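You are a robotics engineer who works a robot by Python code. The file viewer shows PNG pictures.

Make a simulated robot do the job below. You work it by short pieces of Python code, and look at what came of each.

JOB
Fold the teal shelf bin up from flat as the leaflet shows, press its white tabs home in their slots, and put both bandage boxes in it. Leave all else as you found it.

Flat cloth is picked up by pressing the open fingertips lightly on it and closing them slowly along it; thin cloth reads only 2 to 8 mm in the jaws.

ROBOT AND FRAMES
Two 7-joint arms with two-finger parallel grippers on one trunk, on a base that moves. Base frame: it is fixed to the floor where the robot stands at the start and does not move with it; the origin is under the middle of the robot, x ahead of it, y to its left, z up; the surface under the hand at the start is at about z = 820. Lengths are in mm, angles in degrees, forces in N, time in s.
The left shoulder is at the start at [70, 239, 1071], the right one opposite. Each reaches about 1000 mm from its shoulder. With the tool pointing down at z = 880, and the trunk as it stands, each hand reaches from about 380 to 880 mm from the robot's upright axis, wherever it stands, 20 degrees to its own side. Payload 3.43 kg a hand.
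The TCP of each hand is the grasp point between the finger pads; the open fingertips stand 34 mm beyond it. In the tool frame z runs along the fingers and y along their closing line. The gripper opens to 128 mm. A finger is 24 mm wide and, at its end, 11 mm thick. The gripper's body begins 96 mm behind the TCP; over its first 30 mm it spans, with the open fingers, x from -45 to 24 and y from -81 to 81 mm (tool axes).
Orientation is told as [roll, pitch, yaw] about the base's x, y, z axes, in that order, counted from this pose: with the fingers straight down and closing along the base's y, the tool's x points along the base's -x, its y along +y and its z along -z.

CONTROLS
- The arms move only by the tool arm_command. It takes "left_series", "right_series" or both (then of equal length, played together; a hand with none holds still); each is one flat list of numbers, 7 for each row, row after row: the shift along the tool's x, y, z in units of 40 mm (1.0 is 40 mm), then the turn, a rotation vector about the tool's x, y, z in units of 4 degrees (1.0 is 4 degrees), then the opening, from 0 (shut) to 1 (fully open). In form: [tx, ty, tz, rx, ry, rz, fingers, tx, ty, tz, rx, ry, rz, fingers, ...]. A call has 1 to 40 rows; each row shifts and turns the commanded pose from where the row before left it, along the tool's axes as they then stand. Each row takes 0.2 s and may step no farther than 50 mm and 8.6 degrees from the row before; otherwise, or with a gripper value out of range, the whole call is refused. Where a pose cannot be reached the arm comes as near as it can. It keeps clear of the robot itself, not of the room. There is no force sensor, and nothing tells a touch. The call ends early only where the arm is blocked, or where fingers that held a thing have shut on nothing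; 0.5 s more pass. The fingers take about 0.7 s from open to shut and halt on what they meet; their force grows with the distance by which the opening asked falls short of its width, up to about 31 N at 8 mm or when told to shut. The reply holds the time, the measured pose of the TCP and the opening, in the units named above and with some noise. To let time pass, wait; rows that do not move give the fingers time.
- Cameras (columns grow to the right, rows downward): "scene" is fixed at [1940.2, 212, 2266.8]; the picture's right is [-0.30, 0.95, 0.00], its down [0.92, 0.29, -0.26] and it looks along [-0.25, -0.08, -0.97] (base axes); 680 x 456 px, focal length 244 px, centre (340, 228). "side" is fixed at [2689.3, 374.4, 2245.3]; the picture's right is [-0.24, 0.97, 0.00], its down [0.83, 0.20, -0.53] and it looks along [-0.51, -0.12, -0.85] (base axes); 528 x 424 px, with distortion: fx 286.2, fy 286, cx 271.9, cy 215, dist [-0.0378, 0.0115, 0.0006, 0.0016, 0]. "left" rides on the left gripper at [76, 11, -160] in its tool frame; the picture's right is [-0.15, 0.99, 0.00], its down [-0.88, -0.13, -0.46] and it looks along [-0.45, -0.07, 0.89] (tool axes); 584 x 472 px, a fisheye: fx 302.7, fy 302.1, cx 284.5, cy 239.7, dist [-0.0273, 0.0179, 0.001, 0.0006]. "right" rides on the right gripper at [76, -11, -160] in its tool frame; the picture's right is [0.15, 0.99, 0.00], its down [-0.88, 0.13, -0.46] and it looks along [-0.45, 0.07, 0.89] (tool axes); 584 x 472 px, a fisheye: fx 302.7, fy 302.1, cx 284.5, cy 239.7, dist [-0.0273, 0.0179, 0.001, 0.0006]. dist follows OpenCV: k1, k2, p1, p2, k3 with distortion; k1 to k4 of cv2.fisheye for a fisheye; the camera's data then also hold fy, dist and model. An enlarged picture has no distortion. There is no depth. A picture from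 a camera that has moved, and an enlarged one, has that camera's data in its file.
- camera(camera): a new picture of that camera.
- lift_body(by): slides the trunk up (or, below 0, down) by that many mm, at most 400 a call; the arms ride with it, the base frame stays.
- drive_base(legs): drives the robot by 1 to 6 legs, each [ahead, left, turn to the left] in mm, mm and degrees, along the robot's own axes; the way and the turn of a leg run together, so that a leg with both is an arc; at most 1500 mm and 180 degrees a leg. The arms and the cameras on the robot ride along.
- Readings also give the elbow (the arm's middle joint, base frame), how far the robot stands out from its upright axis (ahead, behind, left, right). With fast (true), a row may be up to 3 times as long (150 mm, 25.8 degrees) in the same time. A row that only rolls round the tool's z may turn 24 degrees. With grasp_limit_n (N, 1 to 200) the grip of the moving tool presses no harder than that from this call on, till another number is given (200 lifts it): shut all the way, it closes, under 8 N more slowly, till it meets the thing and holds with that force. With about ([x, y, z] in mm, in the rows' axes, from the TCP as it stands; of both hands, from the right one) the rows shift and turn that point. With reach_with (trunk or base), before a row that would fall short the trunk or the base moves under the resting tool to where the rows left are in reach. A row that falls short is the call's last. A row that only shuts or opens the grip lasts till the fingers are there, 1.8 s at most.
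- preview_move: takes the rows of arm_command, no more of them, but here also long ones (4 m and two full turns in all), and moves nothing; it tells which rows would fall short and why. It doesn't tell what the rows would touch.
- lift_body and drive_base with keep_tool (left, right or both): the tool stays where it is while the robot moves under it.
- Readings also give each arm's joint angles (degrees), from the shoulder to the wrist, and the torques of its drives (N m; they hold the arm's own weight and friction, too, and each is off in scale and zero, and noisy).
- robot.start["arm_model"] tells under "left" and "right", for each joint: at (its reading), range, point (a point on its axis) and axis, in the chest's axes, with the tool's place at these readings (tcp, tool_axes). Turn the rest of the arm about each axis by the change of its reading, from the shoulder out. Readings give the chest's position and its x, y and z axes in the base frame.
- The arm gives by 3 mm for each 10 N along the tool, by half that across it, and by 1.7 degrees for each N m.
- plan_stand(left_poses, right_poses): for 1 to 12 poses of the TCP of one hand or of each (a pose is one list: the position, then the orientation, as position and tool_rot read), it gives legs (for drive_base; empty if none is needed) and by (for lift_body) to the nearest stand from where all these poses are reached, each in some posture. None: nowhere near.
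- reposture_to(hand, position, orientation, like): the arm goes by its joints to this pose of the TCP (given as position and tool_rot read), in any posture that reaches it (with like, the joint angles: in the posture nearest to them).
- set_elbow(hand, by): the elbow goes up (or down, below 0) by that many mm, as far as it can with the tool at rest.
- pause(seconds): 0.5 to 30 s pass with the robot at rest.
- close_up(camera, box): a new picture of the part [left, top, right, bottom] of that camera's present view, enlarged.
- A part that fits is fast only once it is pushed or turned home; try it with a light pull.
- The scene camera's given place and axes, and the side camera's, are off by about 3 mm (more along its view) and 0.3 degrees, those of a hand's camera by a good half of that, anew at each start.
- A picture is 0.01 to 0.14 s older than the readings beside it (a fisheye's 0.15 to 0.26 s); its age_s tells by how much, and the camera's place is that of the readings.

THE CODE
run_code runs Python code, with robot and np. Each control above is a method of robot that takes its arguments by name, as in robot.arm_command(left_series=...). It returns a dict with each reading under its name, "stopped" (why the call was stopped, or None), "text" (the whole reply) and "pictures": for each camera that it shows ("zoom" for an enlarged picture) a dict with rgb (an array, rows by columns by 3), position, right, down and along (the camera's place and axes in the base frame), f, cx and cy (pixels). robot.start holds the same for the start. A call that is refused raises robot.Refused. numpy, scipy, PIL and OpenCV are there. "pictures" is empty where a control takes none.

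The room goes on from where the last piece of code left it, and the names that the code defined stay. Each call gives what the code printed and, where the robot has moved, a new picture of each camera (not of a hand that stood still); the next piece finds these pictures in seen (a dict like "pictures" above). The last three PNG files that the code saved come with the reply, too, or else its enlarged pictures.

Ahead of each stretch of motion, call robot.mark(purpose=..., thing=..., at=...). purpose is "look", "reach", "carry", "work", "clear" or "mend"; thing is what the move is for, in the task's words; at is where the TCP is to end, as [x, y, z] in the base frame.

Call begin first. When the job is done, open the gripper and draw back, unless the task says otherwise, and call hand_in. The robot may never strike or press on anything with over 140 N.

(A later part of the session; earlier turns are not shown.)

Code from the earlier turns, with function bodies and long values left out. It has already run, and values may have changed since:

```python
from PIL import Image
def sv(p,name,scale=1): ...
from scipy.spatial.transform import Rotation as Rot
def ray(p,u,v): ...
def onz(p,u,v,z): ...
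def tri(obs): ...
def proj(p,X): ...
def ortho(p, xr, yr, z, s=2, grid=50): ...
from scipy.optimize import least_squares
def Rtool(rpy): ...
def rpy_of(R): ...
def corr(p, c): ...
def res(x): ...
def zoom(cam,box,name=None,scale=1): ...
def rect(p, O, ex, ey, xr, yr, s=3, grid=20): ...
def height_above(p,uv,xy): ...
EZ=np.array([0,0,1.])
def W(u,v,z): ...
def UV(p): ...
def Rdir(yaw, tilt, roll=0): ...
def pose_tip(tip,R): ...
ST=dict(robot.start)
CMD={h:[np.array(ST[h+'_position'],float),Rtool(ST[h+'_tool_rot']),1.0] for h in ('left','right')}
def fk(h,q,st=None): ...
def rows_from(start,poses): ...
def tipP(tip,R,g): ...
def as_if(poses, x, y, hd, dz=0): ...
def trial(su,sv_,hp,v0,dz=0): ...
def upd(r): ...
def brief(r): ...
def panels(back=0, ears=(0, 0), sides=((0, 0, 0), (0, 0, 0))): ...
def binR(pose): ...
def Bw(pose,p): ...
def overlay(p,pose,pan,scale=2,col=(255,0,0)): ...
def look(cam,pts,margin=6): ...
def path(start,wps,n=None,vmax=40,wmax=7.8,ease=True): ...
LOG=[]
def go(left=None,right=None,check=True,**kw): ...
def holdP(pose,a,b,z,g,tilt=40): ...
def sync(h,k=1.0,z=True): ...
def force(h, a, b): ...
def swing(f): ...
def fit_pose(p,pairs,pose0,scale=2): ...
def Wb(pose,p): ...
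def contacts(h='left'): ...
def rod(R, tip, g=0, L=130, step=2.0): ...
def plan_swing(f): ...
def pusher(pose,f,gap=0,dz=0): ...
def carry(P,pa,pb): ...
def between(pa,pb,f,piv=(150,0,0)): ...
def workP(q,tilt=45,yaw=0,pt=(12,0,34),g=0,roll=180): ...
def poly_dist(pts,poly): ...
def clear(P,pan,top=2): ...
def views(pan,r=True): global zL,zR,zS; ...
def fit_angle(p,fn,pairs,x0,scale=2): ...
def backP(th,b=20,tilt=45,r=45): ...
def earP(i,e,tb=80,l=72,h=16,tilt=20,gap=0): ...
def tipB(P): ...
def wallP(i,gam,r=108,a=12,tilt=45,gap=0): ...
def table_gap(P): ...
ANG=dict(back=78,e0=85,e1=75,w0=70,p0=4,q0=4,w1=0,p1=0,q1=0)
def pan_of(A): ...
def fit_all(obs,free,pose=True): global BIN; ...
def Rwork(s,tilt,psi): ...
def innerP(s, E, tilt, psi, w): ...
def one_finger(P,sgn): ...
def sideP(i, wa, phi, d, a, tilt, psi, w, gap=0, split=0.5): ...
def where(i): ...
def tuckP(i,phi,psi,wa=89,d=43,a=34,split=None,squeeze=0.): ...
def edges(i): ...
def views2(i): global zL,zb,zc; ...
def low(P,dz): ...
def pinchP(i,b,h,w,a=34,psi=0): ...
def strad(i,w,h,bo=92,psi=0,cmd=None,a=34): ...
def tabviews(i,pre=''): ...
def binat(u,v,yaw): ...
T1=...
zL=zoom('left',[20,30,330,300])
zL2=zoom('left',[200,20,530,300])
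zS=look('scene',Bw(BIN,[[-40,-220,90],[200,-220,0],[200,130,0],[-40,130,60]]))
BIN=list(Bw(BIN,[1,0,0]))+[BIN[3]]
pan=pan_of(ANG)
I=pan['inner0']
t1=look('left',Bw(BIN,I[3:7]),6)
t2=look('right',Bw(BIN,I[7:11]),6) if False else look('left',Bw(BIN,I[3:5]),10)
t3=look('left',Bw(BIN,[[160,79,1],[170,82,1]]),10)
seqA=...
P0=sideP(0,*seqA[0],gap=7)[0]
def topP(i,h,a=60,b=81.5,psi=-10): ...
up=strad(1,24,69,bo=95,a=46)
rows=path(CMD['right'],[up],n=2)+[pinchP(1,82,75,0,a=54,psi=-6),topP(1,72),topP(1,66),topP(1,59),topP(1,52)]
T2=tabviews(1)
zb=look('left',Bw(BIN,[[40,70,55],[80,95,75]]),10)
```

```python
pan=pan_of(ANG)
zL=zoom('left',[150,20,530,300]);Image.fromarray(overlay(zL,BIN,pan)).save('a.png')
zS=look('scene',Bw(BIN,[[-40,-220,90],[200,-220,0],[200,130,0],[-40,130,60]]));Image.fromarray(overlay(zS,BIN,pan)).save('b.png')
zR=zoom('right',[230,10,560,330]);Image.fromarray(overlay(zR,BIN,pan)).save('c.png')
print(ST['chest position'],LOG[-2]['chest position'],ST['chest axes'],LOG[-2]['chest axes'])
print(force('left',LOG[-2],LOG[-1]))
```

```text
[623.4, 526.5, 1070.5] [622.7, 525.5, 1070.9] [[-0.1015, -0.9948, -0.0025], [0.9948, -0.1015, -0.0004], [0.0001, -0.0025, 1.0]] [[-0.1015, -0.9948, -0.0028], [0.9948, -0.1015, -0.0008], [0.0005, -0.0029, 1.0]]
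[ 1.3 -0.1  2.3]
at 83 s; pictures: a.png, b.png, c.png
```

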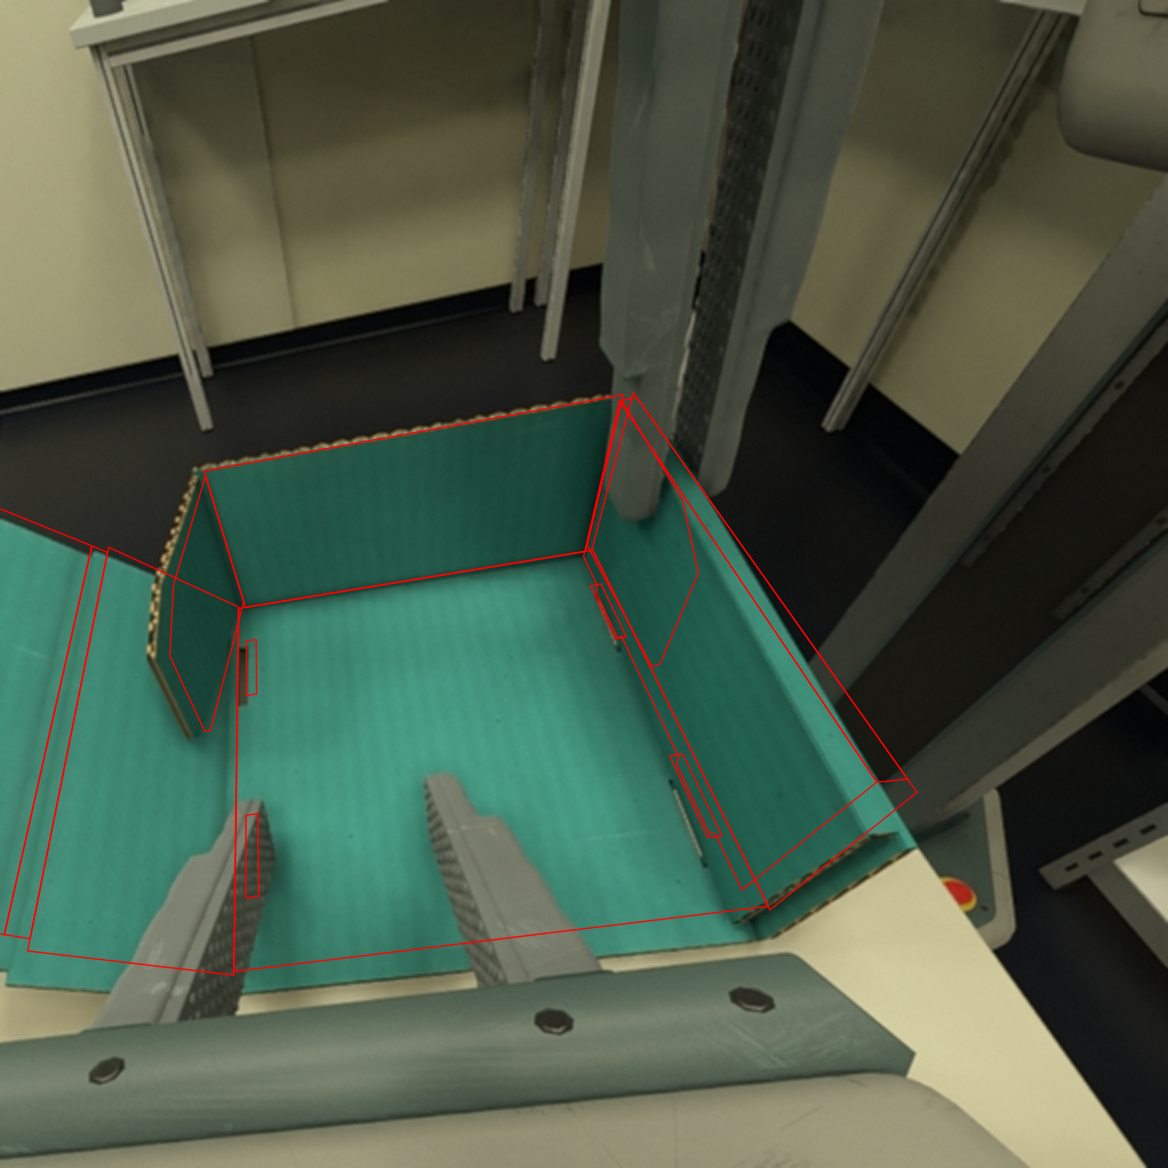

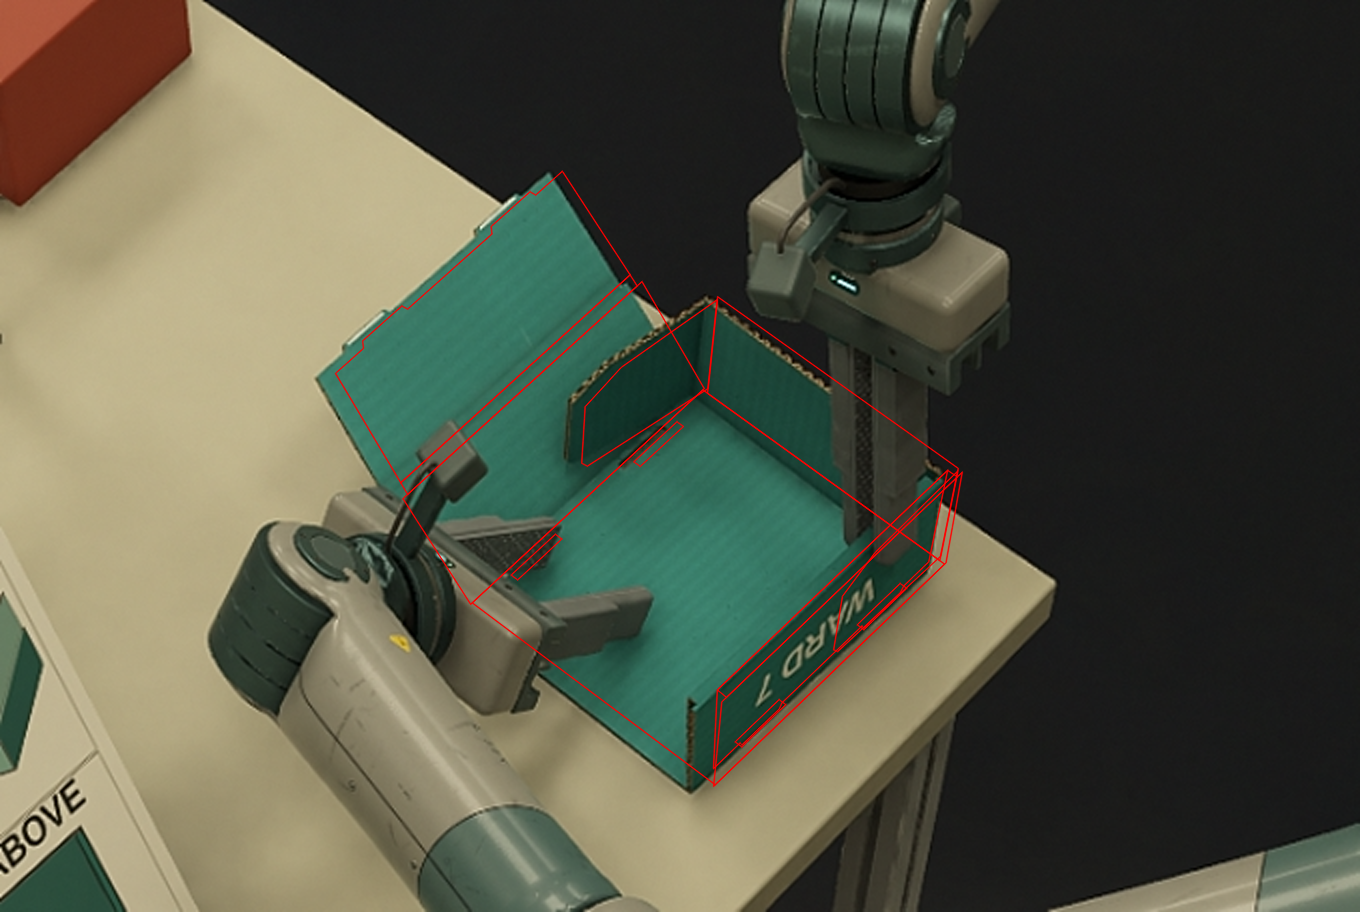

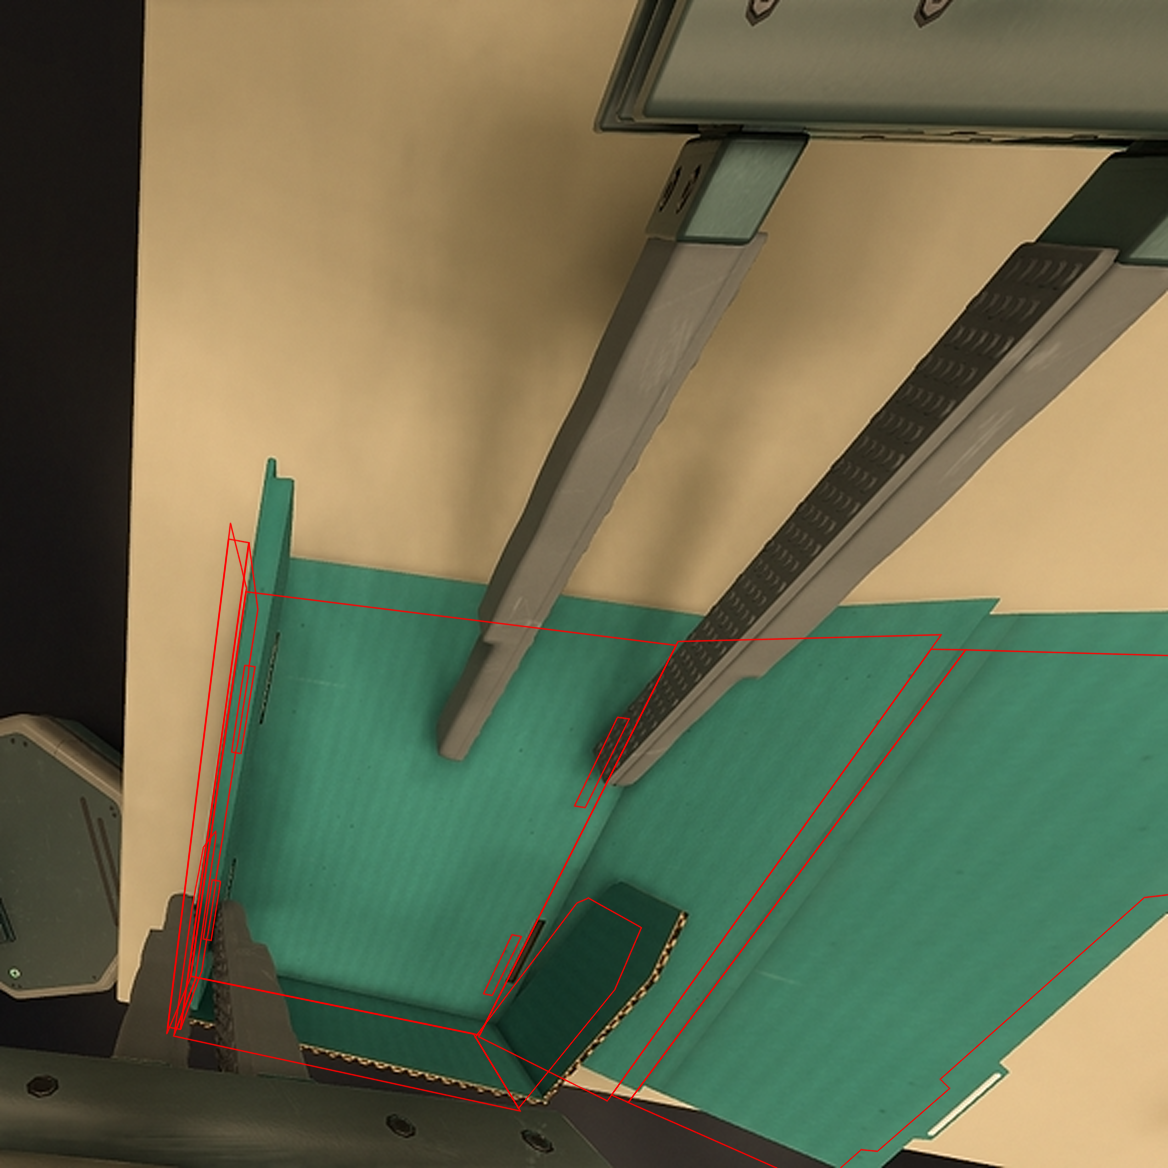

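```python
fit_all([(zL,[('outer1',1,(757,940)),('outer1',2,(914,849)),('back',3,(197,469)),('slot11',0,(670,781)),('slot11',1,(703,866)),('slot00',0,(246,648)),('slot00',1,(246,705)),('outer0',2,(6,985)),('ear0',3,(151,657))]),
 (zS,[('outer1',1,(690,791)),('outer1',2,(691,698)),('back',3,(711,299)),('inner0',2,(317,379)),('inner0',11,(549,174)),('ear0',3,(571,401))]),
 (zR,[('outer1',2,(272,460)),('outer0',2,(999,600)),('back',3,(546,1101)),('ear0',3,(685,913)),('slot00',0,(508,981)),('slot00',1,(537,921))])],['w0','e0','p0','q0','back'])
t3=look('left',Bw(BIN,[[160,79,1],[170,82,1]]),10);t4=look('left',Bw(BIN,[[185,79,1],[195,88,1]]),6);t5=look('left',Bw(BIN,[[192,78,55],[196,92,68],[192,78,68],[196,92,55]]),8)
Image.fromarray(np.hstack([t3['rgb'],t4['rgb'],t5['rgb']])).save('a.png');edges(1);print([Wb(BIN,c) for c in contacts()])
```

```text
res mm [2.4 3.1 2.9 1.8 0.4 1.4 0.6 2.4 0.3 0.8 4.7 2.7 2.7 1.1 0.5 0.8 2.2 1.1 0.7 1.3 1.6]
bin [531.4 180.2 821.3] -25.68 {'back': 85.6, 'e0': 81.7, 'e1': 90.0, 'w0': 30.2, 'p0': 3.5, 'q0': 10.5, 'w1': 90.0, 'p1': 90.0, 'q1': 90.0} offsets [array([-1.3,  1.6,  1. ]), array([-1.5,  0.3,  0.3]), array([ 2.6, -1.9,  1.6])]
outer pad edge [45.9 91.7 58.2] inner pad edge [46.  82.  56.6]
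[array([143. , -71.1,   2.3]), array([141.8,  -3.4,   2.2])]
at 83 s; pictures: a.png
```

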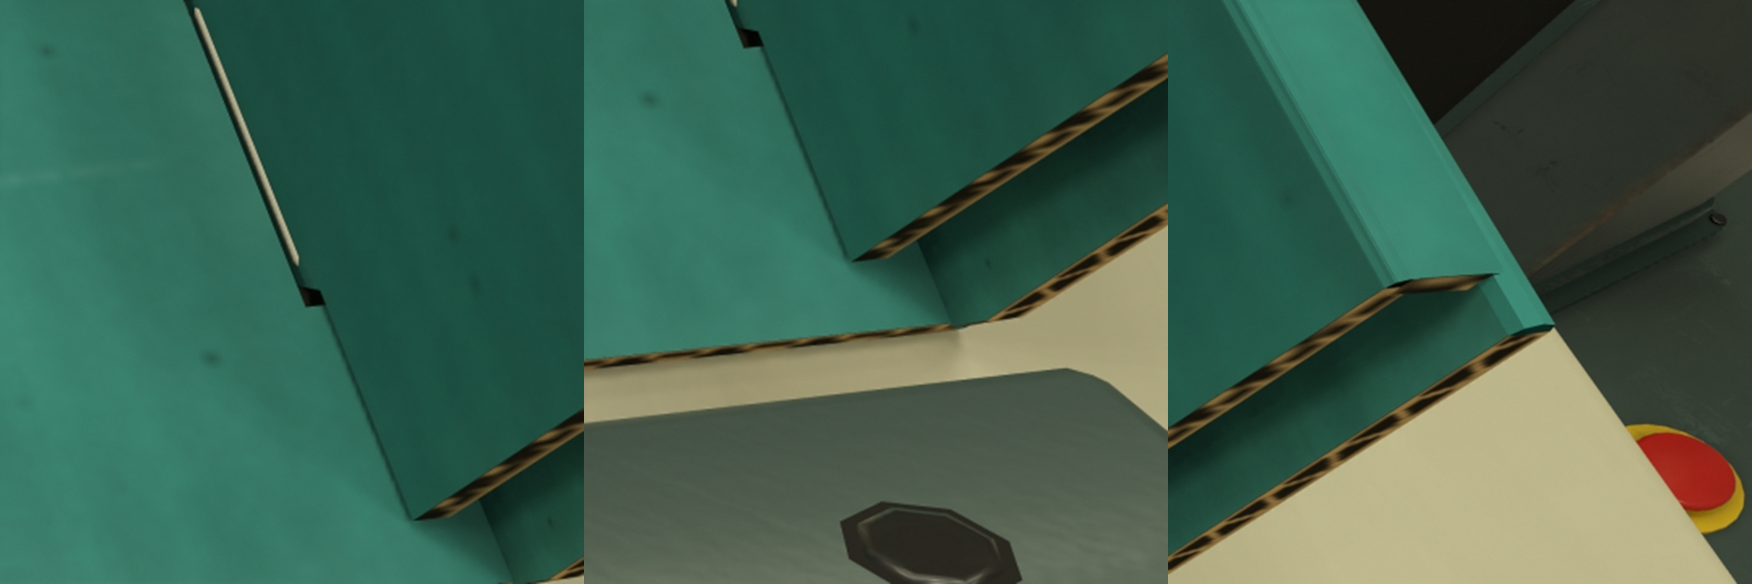

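```python
OBS=[(zL,[('outer1',1,(757,940)),('outer1',2,(914,849)),('back',3,(197,469)),('slot11',0,(670,781)),('slot11',1,(703,866)),('slot00',0,(246,648)),('slot00',1,(246,705)),('outer0',2,(6,985)),('ear0',3,(151,657))]),
 (zS,[('outer1',1,(690,791)),('outer1',2,(691,698)),('back',3,(711,299)),('inner0',2,(317,379)),('inner0',11,(549,174)),('ear0',3,(571,401))]),
 (zR,[('outer1',2,(272,460)),('outer0',2,(999,600)),('back',3,(546,1101)),('ear0',3,(685,913)),('slot00',0,(508,981)),('slot00',1,(537,921))])]
ANG.update(back=88,w0=39,p0=-0.5,q0=-0.8,e0=80)
def f6(x,split=False):
    A=dict(ANG);A['w1']=x[6];A['e0']=x[7];pan=pan_of(A);Rm=Rot.from_euler('xy',x[4:6],degrees=True).as_matrix();out=[]
    for (p,pairs),o in zip(OBS,x[8:].reshape(-1,3)):
        for k,i,uv in pairs:
            X=Bw([x[0],x[1],x[2],x[3]],Rm@pan[k][i]);out+=list((proj(p,X+o)[0]-np.array(uv)/2)*((X-p['position'])@p['along'])/p['f'])
    if split: return np.linalg.norm(np.array(out).reshape(-1,2),axis=1)
    return np.r_[out,x[8:]/1.5]
s=least_squares(f6,np.r_[BIN,0,0,90,80,np.zeros(9)]);x=s.x
print(UV(x[:3]),np.round(x[3:8],2),x[8:],f6(x,True))
Rm=Rot.from_euler('xy',x[4:6],degrees=True).as_matrix()
print([Bw(x[:4],Rm@c)[2] for c in pan['base']])
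print(robot.camera(camera='left')['text'][:900])
zz=look('side',Bw(BIN,[[-20,90,70],[210,90,0],[-20,110,0],[210,60,70]]));sv(zz,'a.png',2)
zz=look('scene',Bw(BIN,[[-20,90,70],[210,90,0],[-20,110,0],[210,60,70]]));sv(zz,'b.png',2)
```

```text
[531.  181.7 826.1] [-25.7   0.3   1.2  92.2  80. ] [-0.2  1.  -0.3 -1.1  1.3 -0.5  0.9 -2.2  0. ] [3.1 1.9 2.  1.4 0.6 1.8 1.  2.3 4.6 1.2 3.8 3.5 2.5 2.3 2.9 1.7 0.6 0.7 1.2 2.8 0.9]
[np.float64(825.5624207013462), np.float64(821.4215415300445), np.float64(822.4967134260029), np.float64(826.6375925973047)]
taken
at 83 s; pictures: a.png, b.png
```

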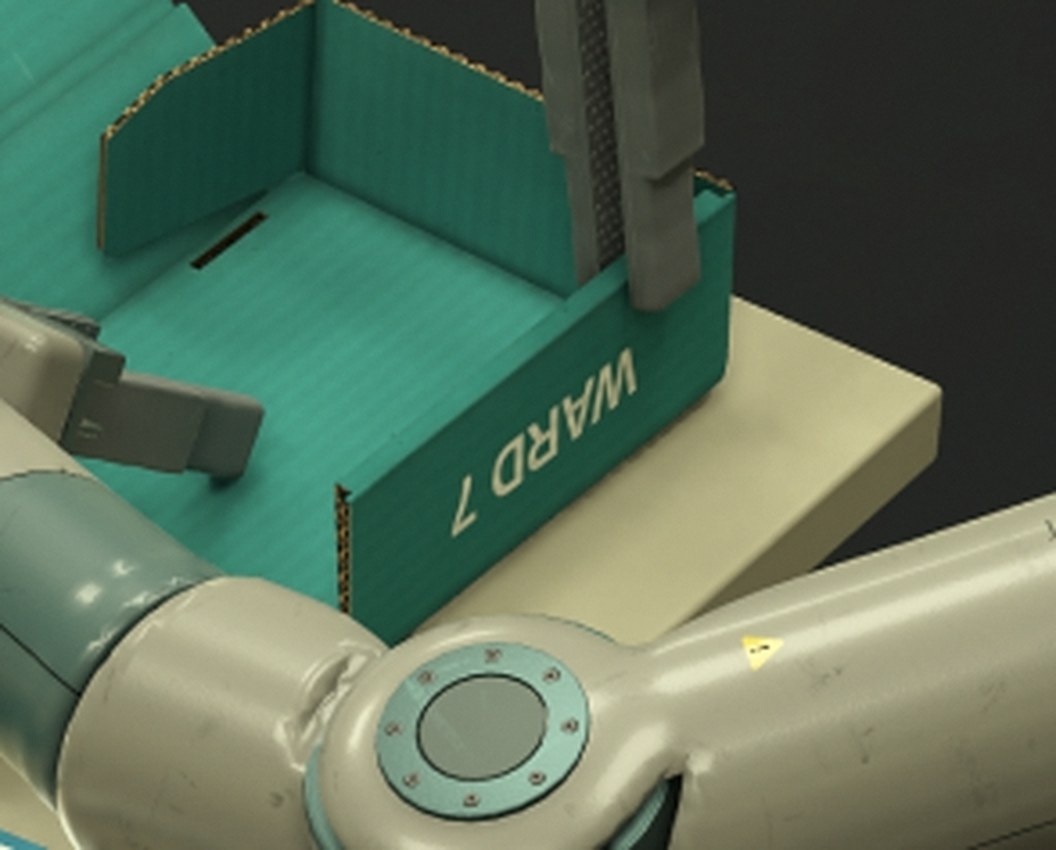

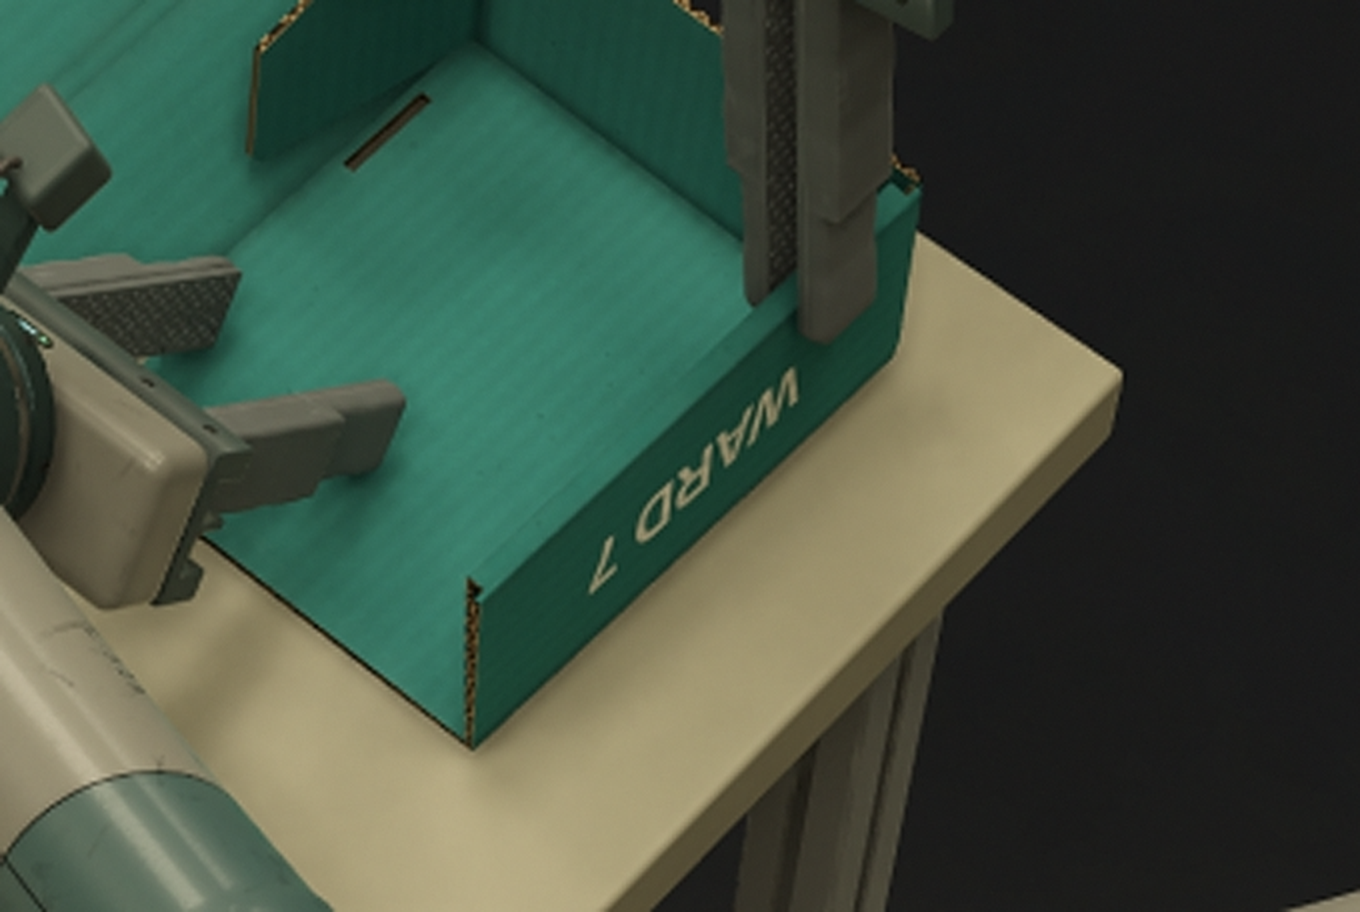

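```python
ANG.update(back=88,w0=39,p0=-0.5,q0=-0.8,e0=80)
BIN=binat(531,181.3,-25.7)
c=CMD['right']
robot.mark(purpose='mend',thing='teal shelf bin',at=[float(x) for x in c[0]])
cl=CMD['left']
r=go(right=[[c[0]-5*EZ,c[1],0],[c[0]-5*EZ,c[1],24/128]],left=[[cl[0],cl[1],70/128]])
edges(1);print([Wb(BIN,c) for c in contacts()])
pan=pan_of(ANG)
zL=zoom('left',[150,20,530,300]);Image.fromarray(overlay(zL,BIN,pan)).save('a.png')
zS=look('scene',Bw(BIN,[[-40,-220,90],[200,-220,0],[200,130,0],[-40,130,60]]));Image.fromarray(overlay(zS,BIN,pan)).save('b.png')
zR=zoom('right',[230,10,560,330]);Image.fromarray(overlay(zR,BIN,pan)).save('c.png')
```

```text
{"left joints allow a turn about the tool's z of": [100.0, -290.0], "right joints allow a turn about the tool's z of": [160.0, -190.0]}
stopped None t 84.2
left tipUV [665.  136.2 831.8] rot [-0.1, 56.1, -24.7] w 70.4 err [-1.7 -0.4 10.5] 
   q [73.5, 36.8, -72.1, 70.8, -50.2, 81.0, -80.5] tq [14.08, 1.01, 3.39, -1.0, -3.17, 0.37, 0.35] elbow [943.6 465.8 976.6]
right tipUV [582.8 265.4 870.3] rot [-10.0, -0.1, 155.4] w 24.9 err [-0.6  0.7  2. ] 
   q [91.2, 9.3, -81.0, 95.8, -78.4, 96.2, 16.8] tq [25.63, -0.28, 10.37, -0.3, 0.15, -0.09, 0.03] elbow [ 251.2  172.7 1085.2]
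outer pad edge [47.3 98.9 51.2] inner pad edge [47.7 74.3 46.9]
[array([143.6, -78.8,   0.6]), array([142.1,   2.5,   0.5])]
at 84 s; pictures: scene, right, left, side, a.png, b.png, c.png
```

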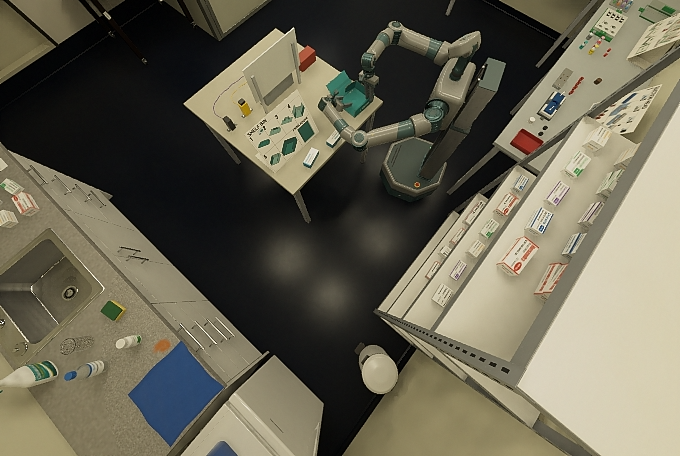

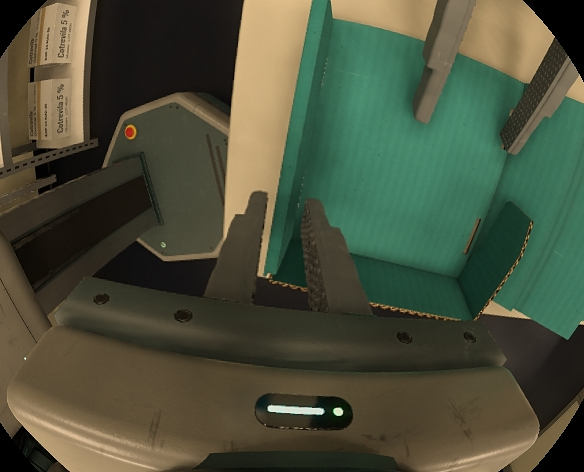

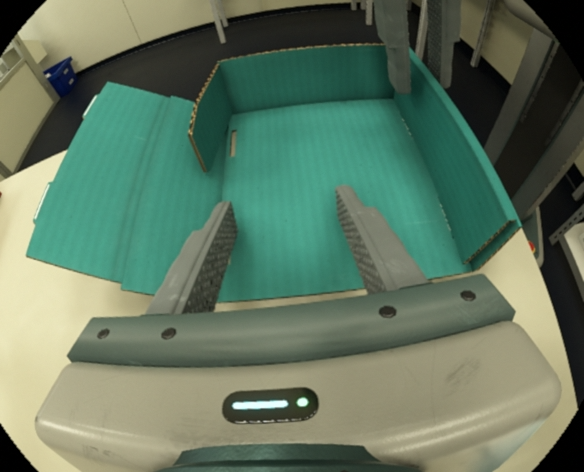

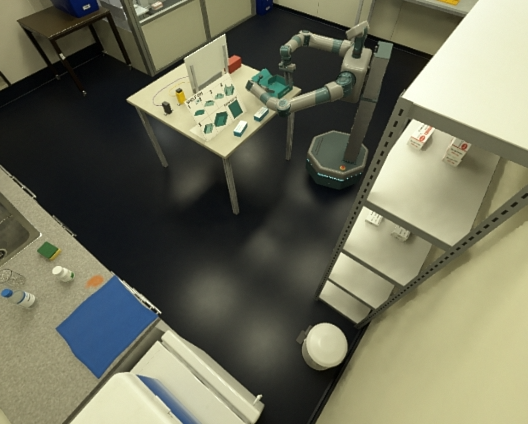

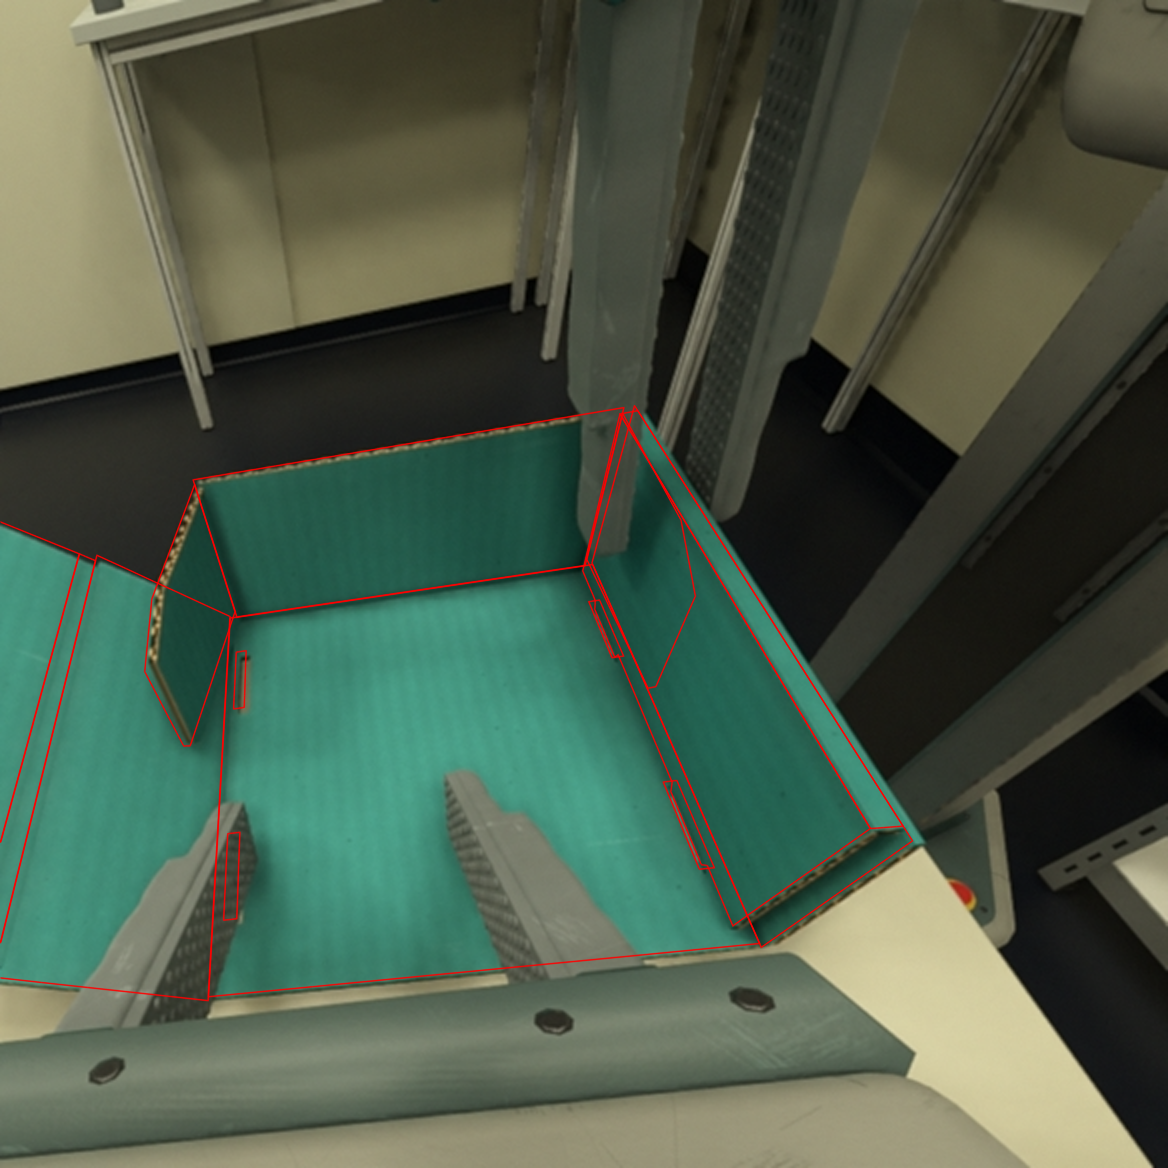

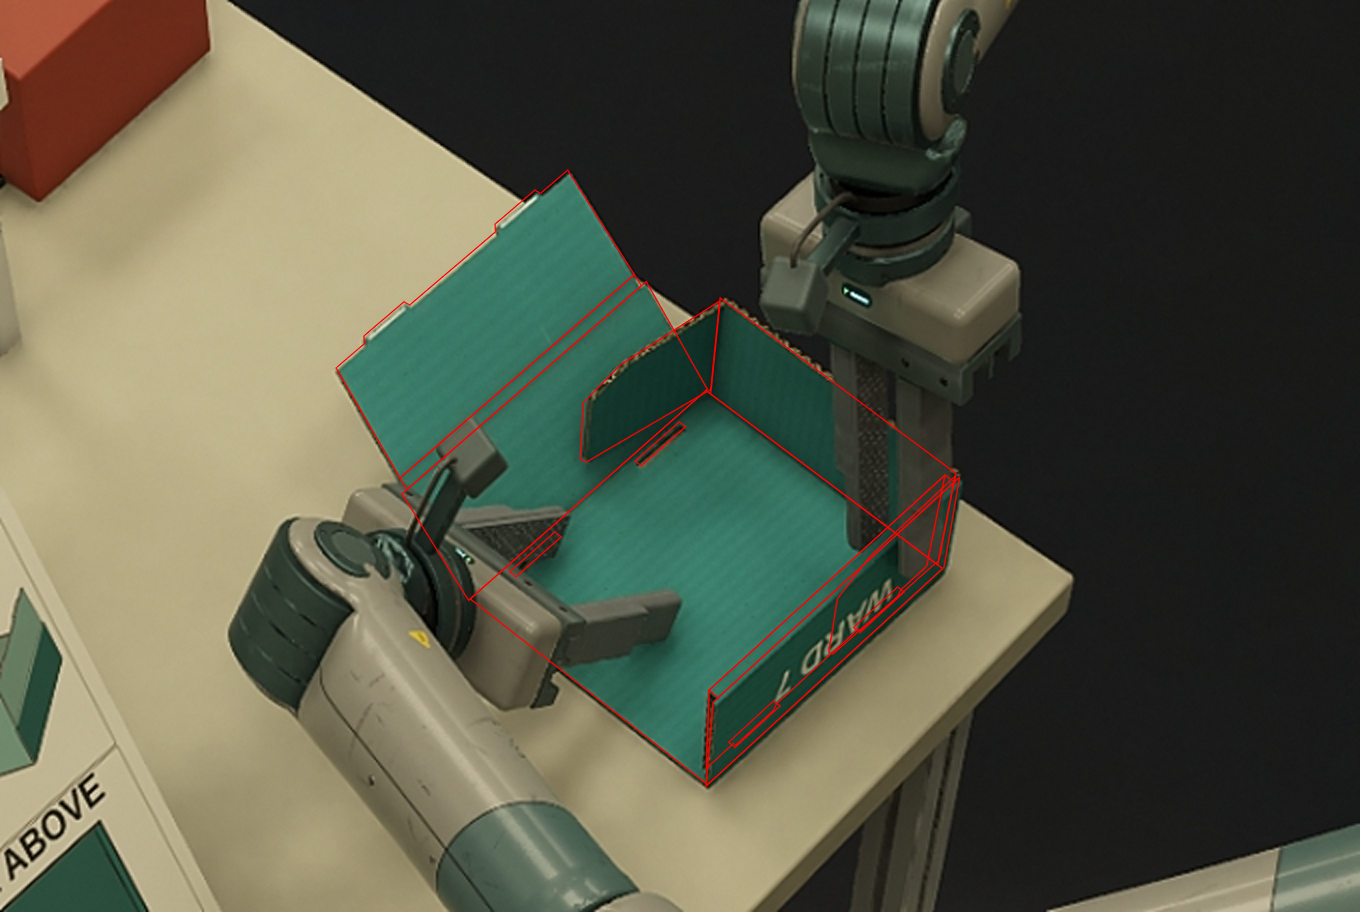

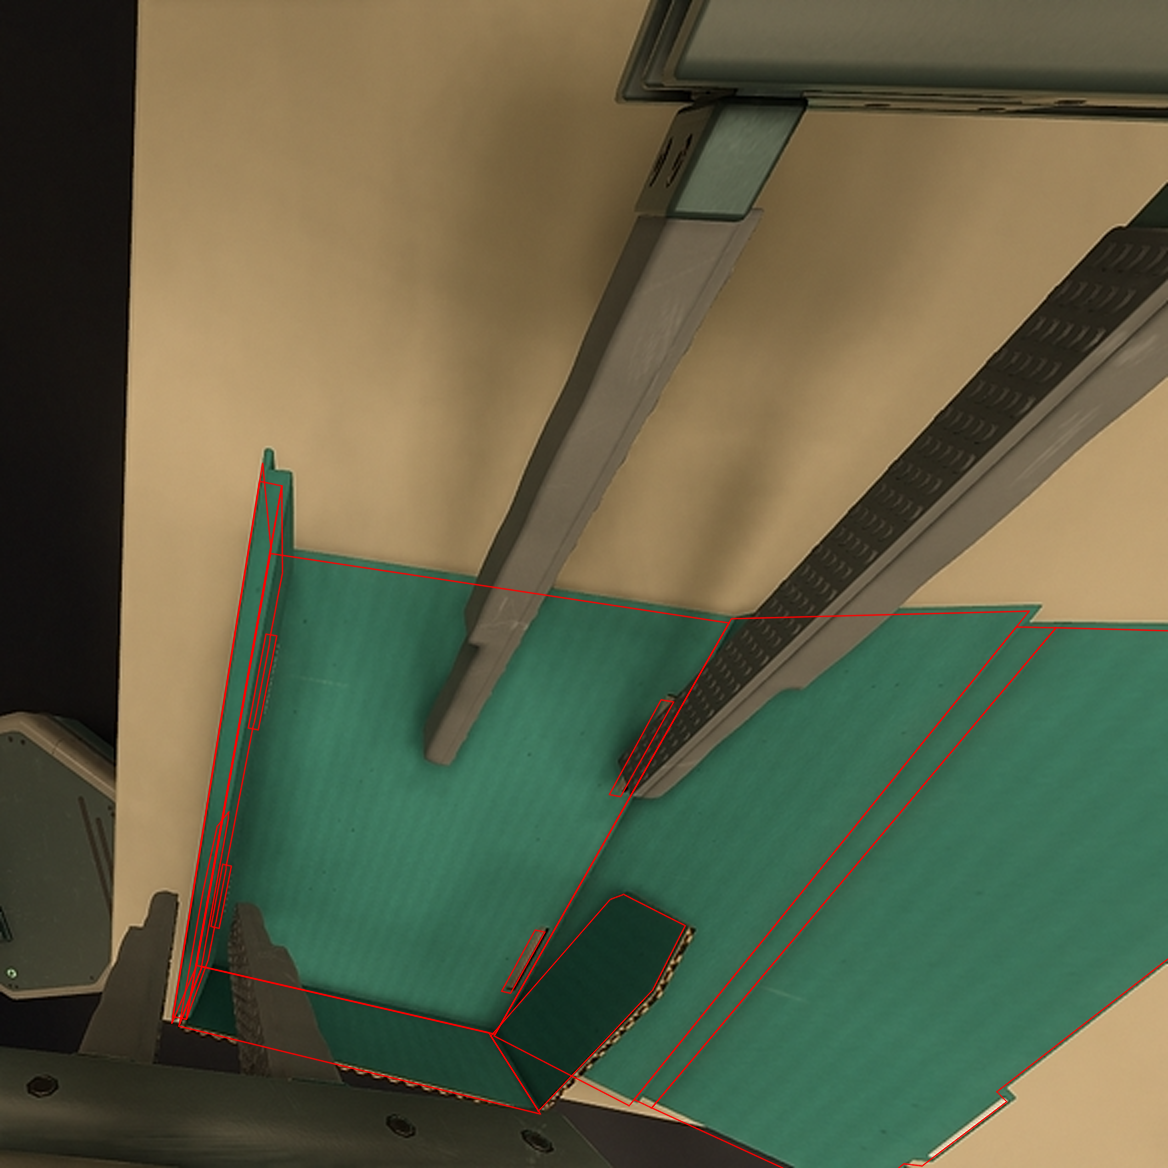

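```python
T1=tabviews(1)
def topI(i,b,h,a=50,w=24,psi=-10):
    s=(-1,1)[i];return innerP(s,[a,s*b,h],0,psi,w)
robot.mark(purpose='work',thing='white tabs of the near side wall',at=[float(x) for x in topI(1,84.5,65)[0]])
rows=[topI(1,74.3,62,48),topI(1,75,75,49),topI(1,81,77),topI(1,84.5,74),topI(1,84.5,68),topI(1,84.5,60),topI(1,84.5,52)]
r=go(right=rows)
print(force('right',LOG[-2],LOG[-1]));edges(1)
T2=tabviews(1);Image.fromarray(np.vstack([T1,T2])).save('b.png')
zb=look('left',Bw(BIN,[[30,70,55],[70,95,75]]),10);sv(zb,'a.png',1.5)
```

```text
{"right joints allow a turn about the tool's z of": [200.0, -190.0]}
stopped None t 85.9
left tipUV [665.8 137.1 831.9] rot [-0.1, 55.9, -24.6] w 70.4 err [-1.   0.5 10.6] 
   q [73.5, 36.7, -72.2, 70.7, -50.3, 81.0, -80.5] tq [15.31, 0.36, 4.43, -1.51, -2.85, 0.38, 0.19] elbow [939.1 465.8 978.4]
right tipUV [585.4 275.1 886.3] rot [-9.5, 0.0, 154.5] w 24.4 err [-0.4  0.2 10.9] 
   q [92.5, 8.7, -80.2, 96.6, -77.3, 96.6, 19.6] tq [14.86, -1.28, 0.01, 0.09, -0.38, -0.48, 0.02] elbow [ 252.2  174.3 1093.2]
[-2.  -2.4 27.1]
outer pad edge [ 49.6 108.5  67. ] inner pad edge [49.7 84.4 63. ]
at 86 s; pictures: scene, right, side, b.png, a.png
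```

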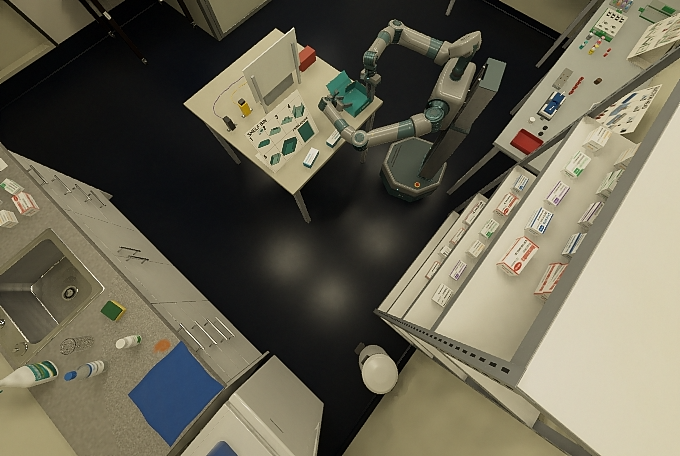

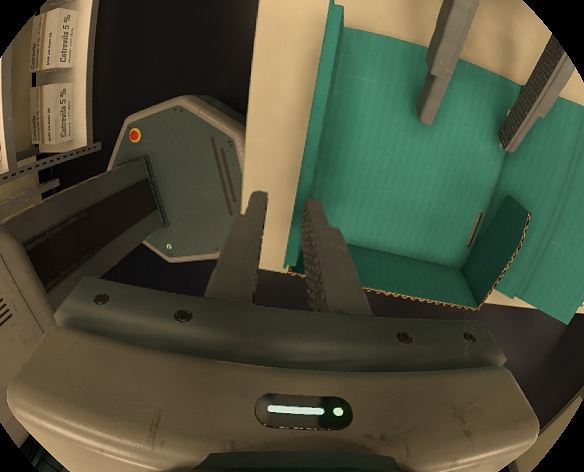

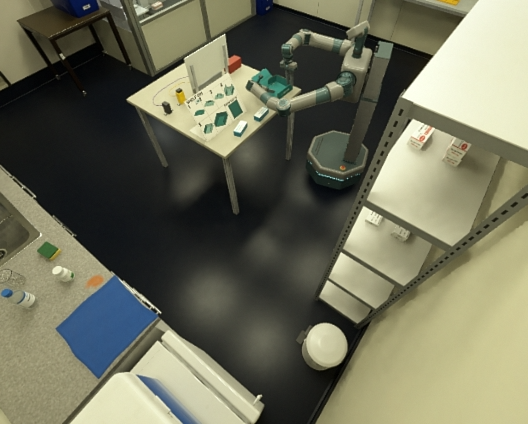

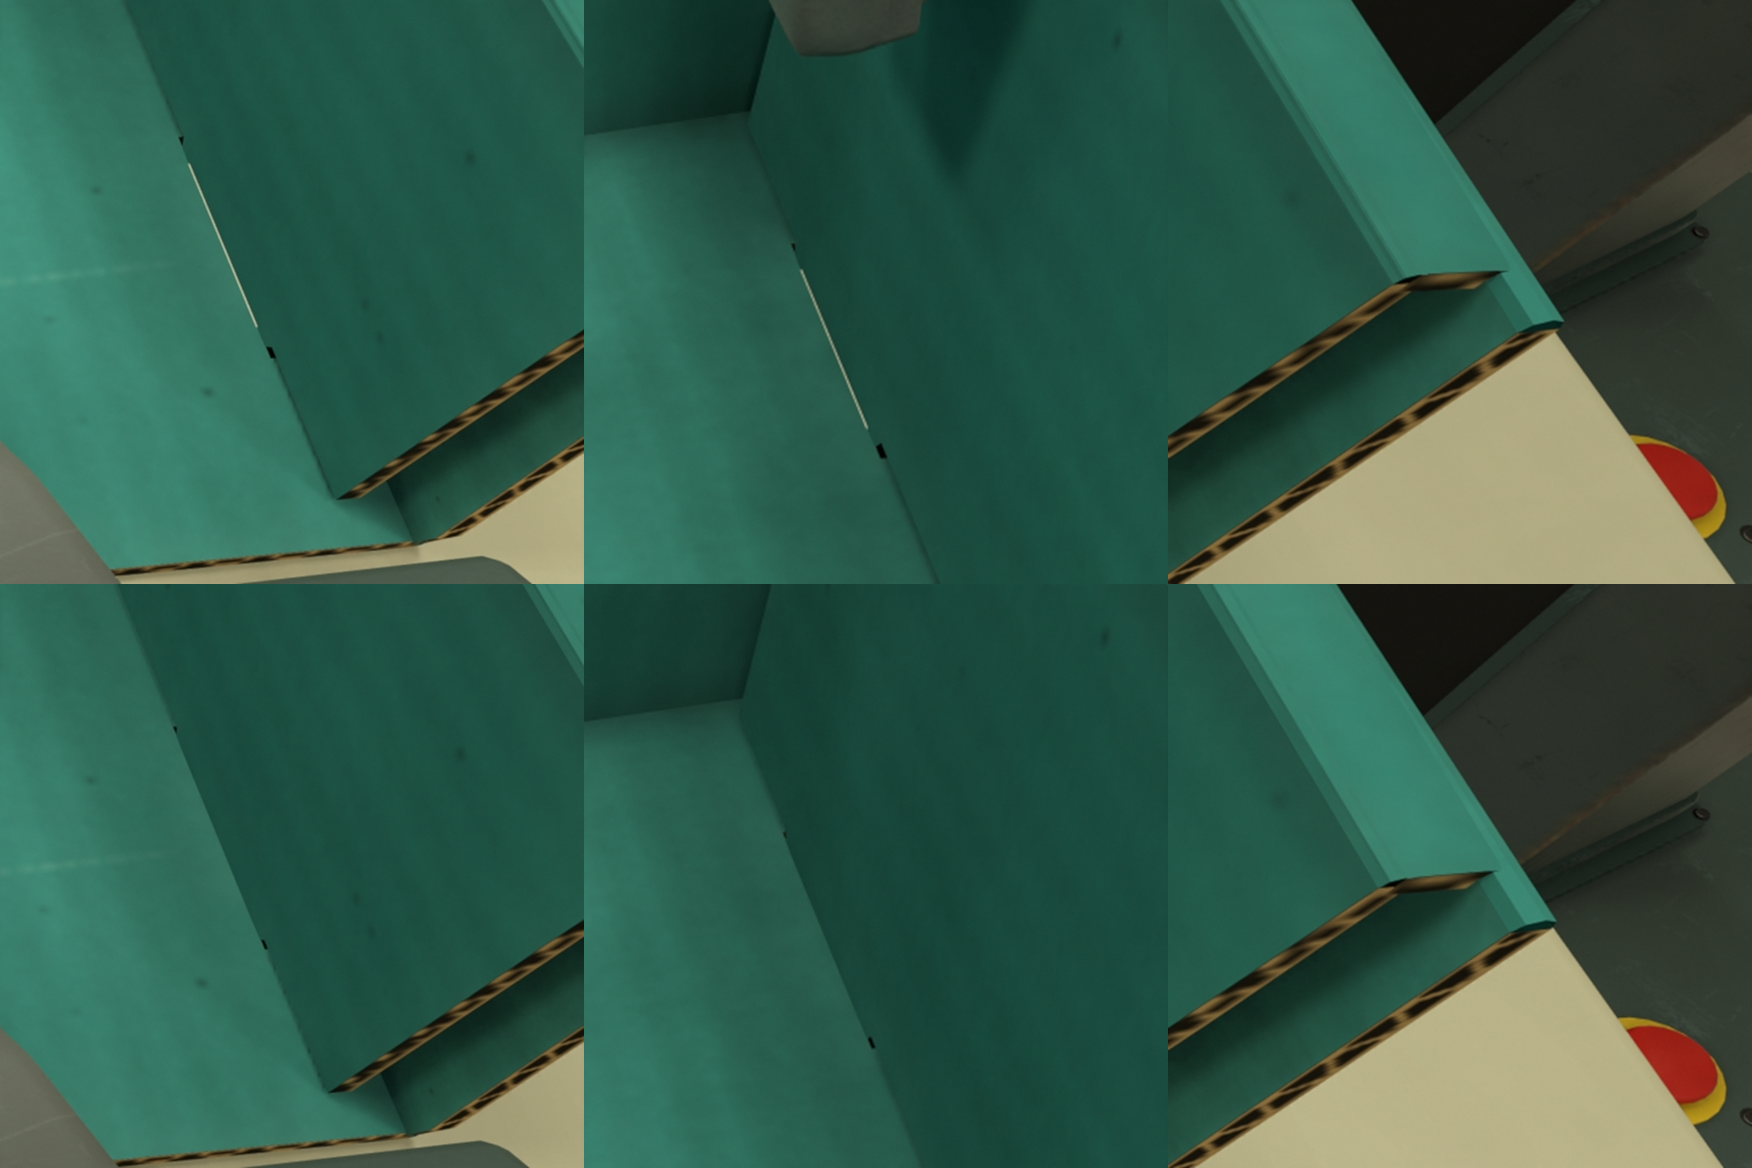

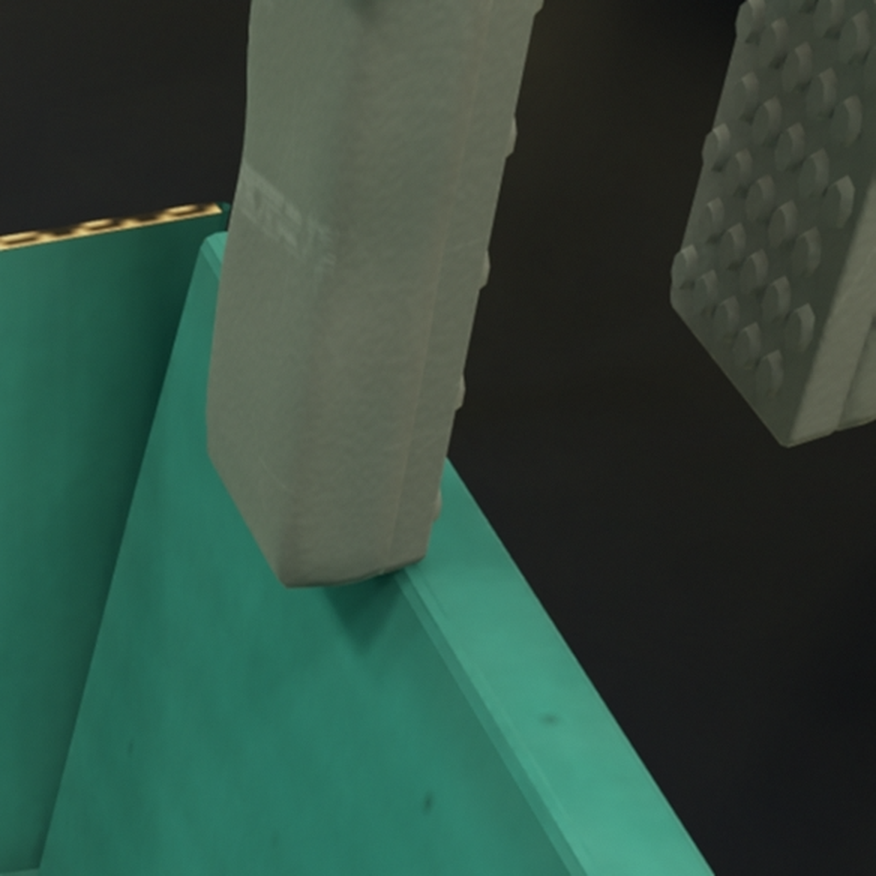

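```python
pan=pan_of(ANG)
def midP(q,tilt,psi,w,s=-1):
    R=Rwork(s,tilt,psi);return [Bw(BIN,q)-34*R[:,2],R,w/128]
P0=sideP(0,39,0,45,12,42,0,14,gap=5)[0]
st=topI(1,84.5,72)
rows=[st]+path(st,[midP([40,75,90],6,7,20),midP([0,-25,92],22,3,14),midP([-22,-140,78],38,0,14),midP([-8,-198,58],42,0,14),P0],vmax=42)
print(len(rows),[clear(P,pan,1) for P in rows])
if min(clear(P,pan,1)[0][0] for P in rows[1:])>3.5:
    robot.mark(purpose='reach',thing='far side wall of the teal shelf bin',at=[float(x) for x in P0[0]])
    r=go(right=rows)
    T3=tabviews(1);Image.fromarray(np.vstack([T1,T3])).save('b.png');LREF=LOG[-1]
    if r and not r['stopped']:
        wp=[sideP(0,*x)[0] for x in seqA[1:5]]
        robot.mark(purpose='work',thing='far side wall of the teal shelf bin',at=[float(x) for x in wp[-1][0]])
        r=go(right=path(CMD['right'],wp,n=10))
        print(force('right',LREF,LOG[-1]))
        ANG.update(w0=79,p0=6.5,q0=6.5,e0=88);pan=pan_of(ANG);where(0)
        zL=zoom('left',[70,0,480,310]);Image.fromarray(overlay(zL,BIN,pan)).save('a.png')
        zS=look('scene',Bw(BIN,[[-40,-220,90],[200,-220,0],[200,130,0],[-40,130,60]]));Image.fromarray(overlay(zS,BIN,pan)).save('c.png')
```

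```text
10 [[(7.1, 'inner1')], [(21.3, 'inner1')], [(27.4, 'inner1')], [(22.5, 'back')], [(25.7, 'back')], [(28.6, 'back')], [(31.7, 'back')], [(16.3, 'inner0')], [(6.9, 'inner0')], [(4.0, 'inner0')]]
{"right joints allow a turn about the tool's z of": [200.0, -140.0]}
stopped None t 89.2
left tipUV [665.6 136.6 831.9] rot [-0.1, 56.0, -24.6] w 70.3 err [-1.1 -0.  10.6] 
   q [73.5, 36.9, -72.1, 71.1, -50.2, 80.9, -80.4] tq [14.63, 0.99, 4.07, -0.92, -3.05, 0.47, 0.31] elbow [942.9 465.9 975.3]
right tipUV [533.4 -26.3 868.5] rot [0.2, 41.6, 154.5] w 13.6 err [ 1.   1.8 -1.6] 
   q [76.5, 30.8, -64.9, 78.4, -86.5, 67.5, -28.6] tq [27.64, 0.6, 10.13, 1.28, 0.13, -1.14, 0.14] elbow [ 84.4 173.8 993.8]
{"right joints allow a turn about the tool's z of": [200.0, -150.0]}
stopped None t 91.8
left tipUV [665.9 136.6 831.9] rot [-0.1, 56.0, -24.6] w 70.4 err [-0.9 -0.  10.6] 
   q [73.5, 36.9, -72.1, 71.1, -50.2, 80.9, -80.4] tq [13.94, 0.98, 2.91, -0.94, -3.18, 0.38, 0.27] elbow [942.9 465.9 975.3]
right tipUV [552.   40.9 930. ] rot [-18.2, 20.8, 147.7] w 55.7 err [2.  0.2 0.8] 
   q [89.2, 18.2, -69.6, 63.1, -75.9, 93.8, -19.2] tq [30.62, -0.95, 9.1, 1.05, 0.57, -0.52, 0.08] elbow [ 180.8  162.7 1076.1]
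[ 1.7 -2.1 -1.2]
tip mid [  28.  -107.2  118.4] d 49.8 gap in -0.1 gap out 71.3
at 92 s; pictures: scene, right, side, b.png, a.png, c.png
```

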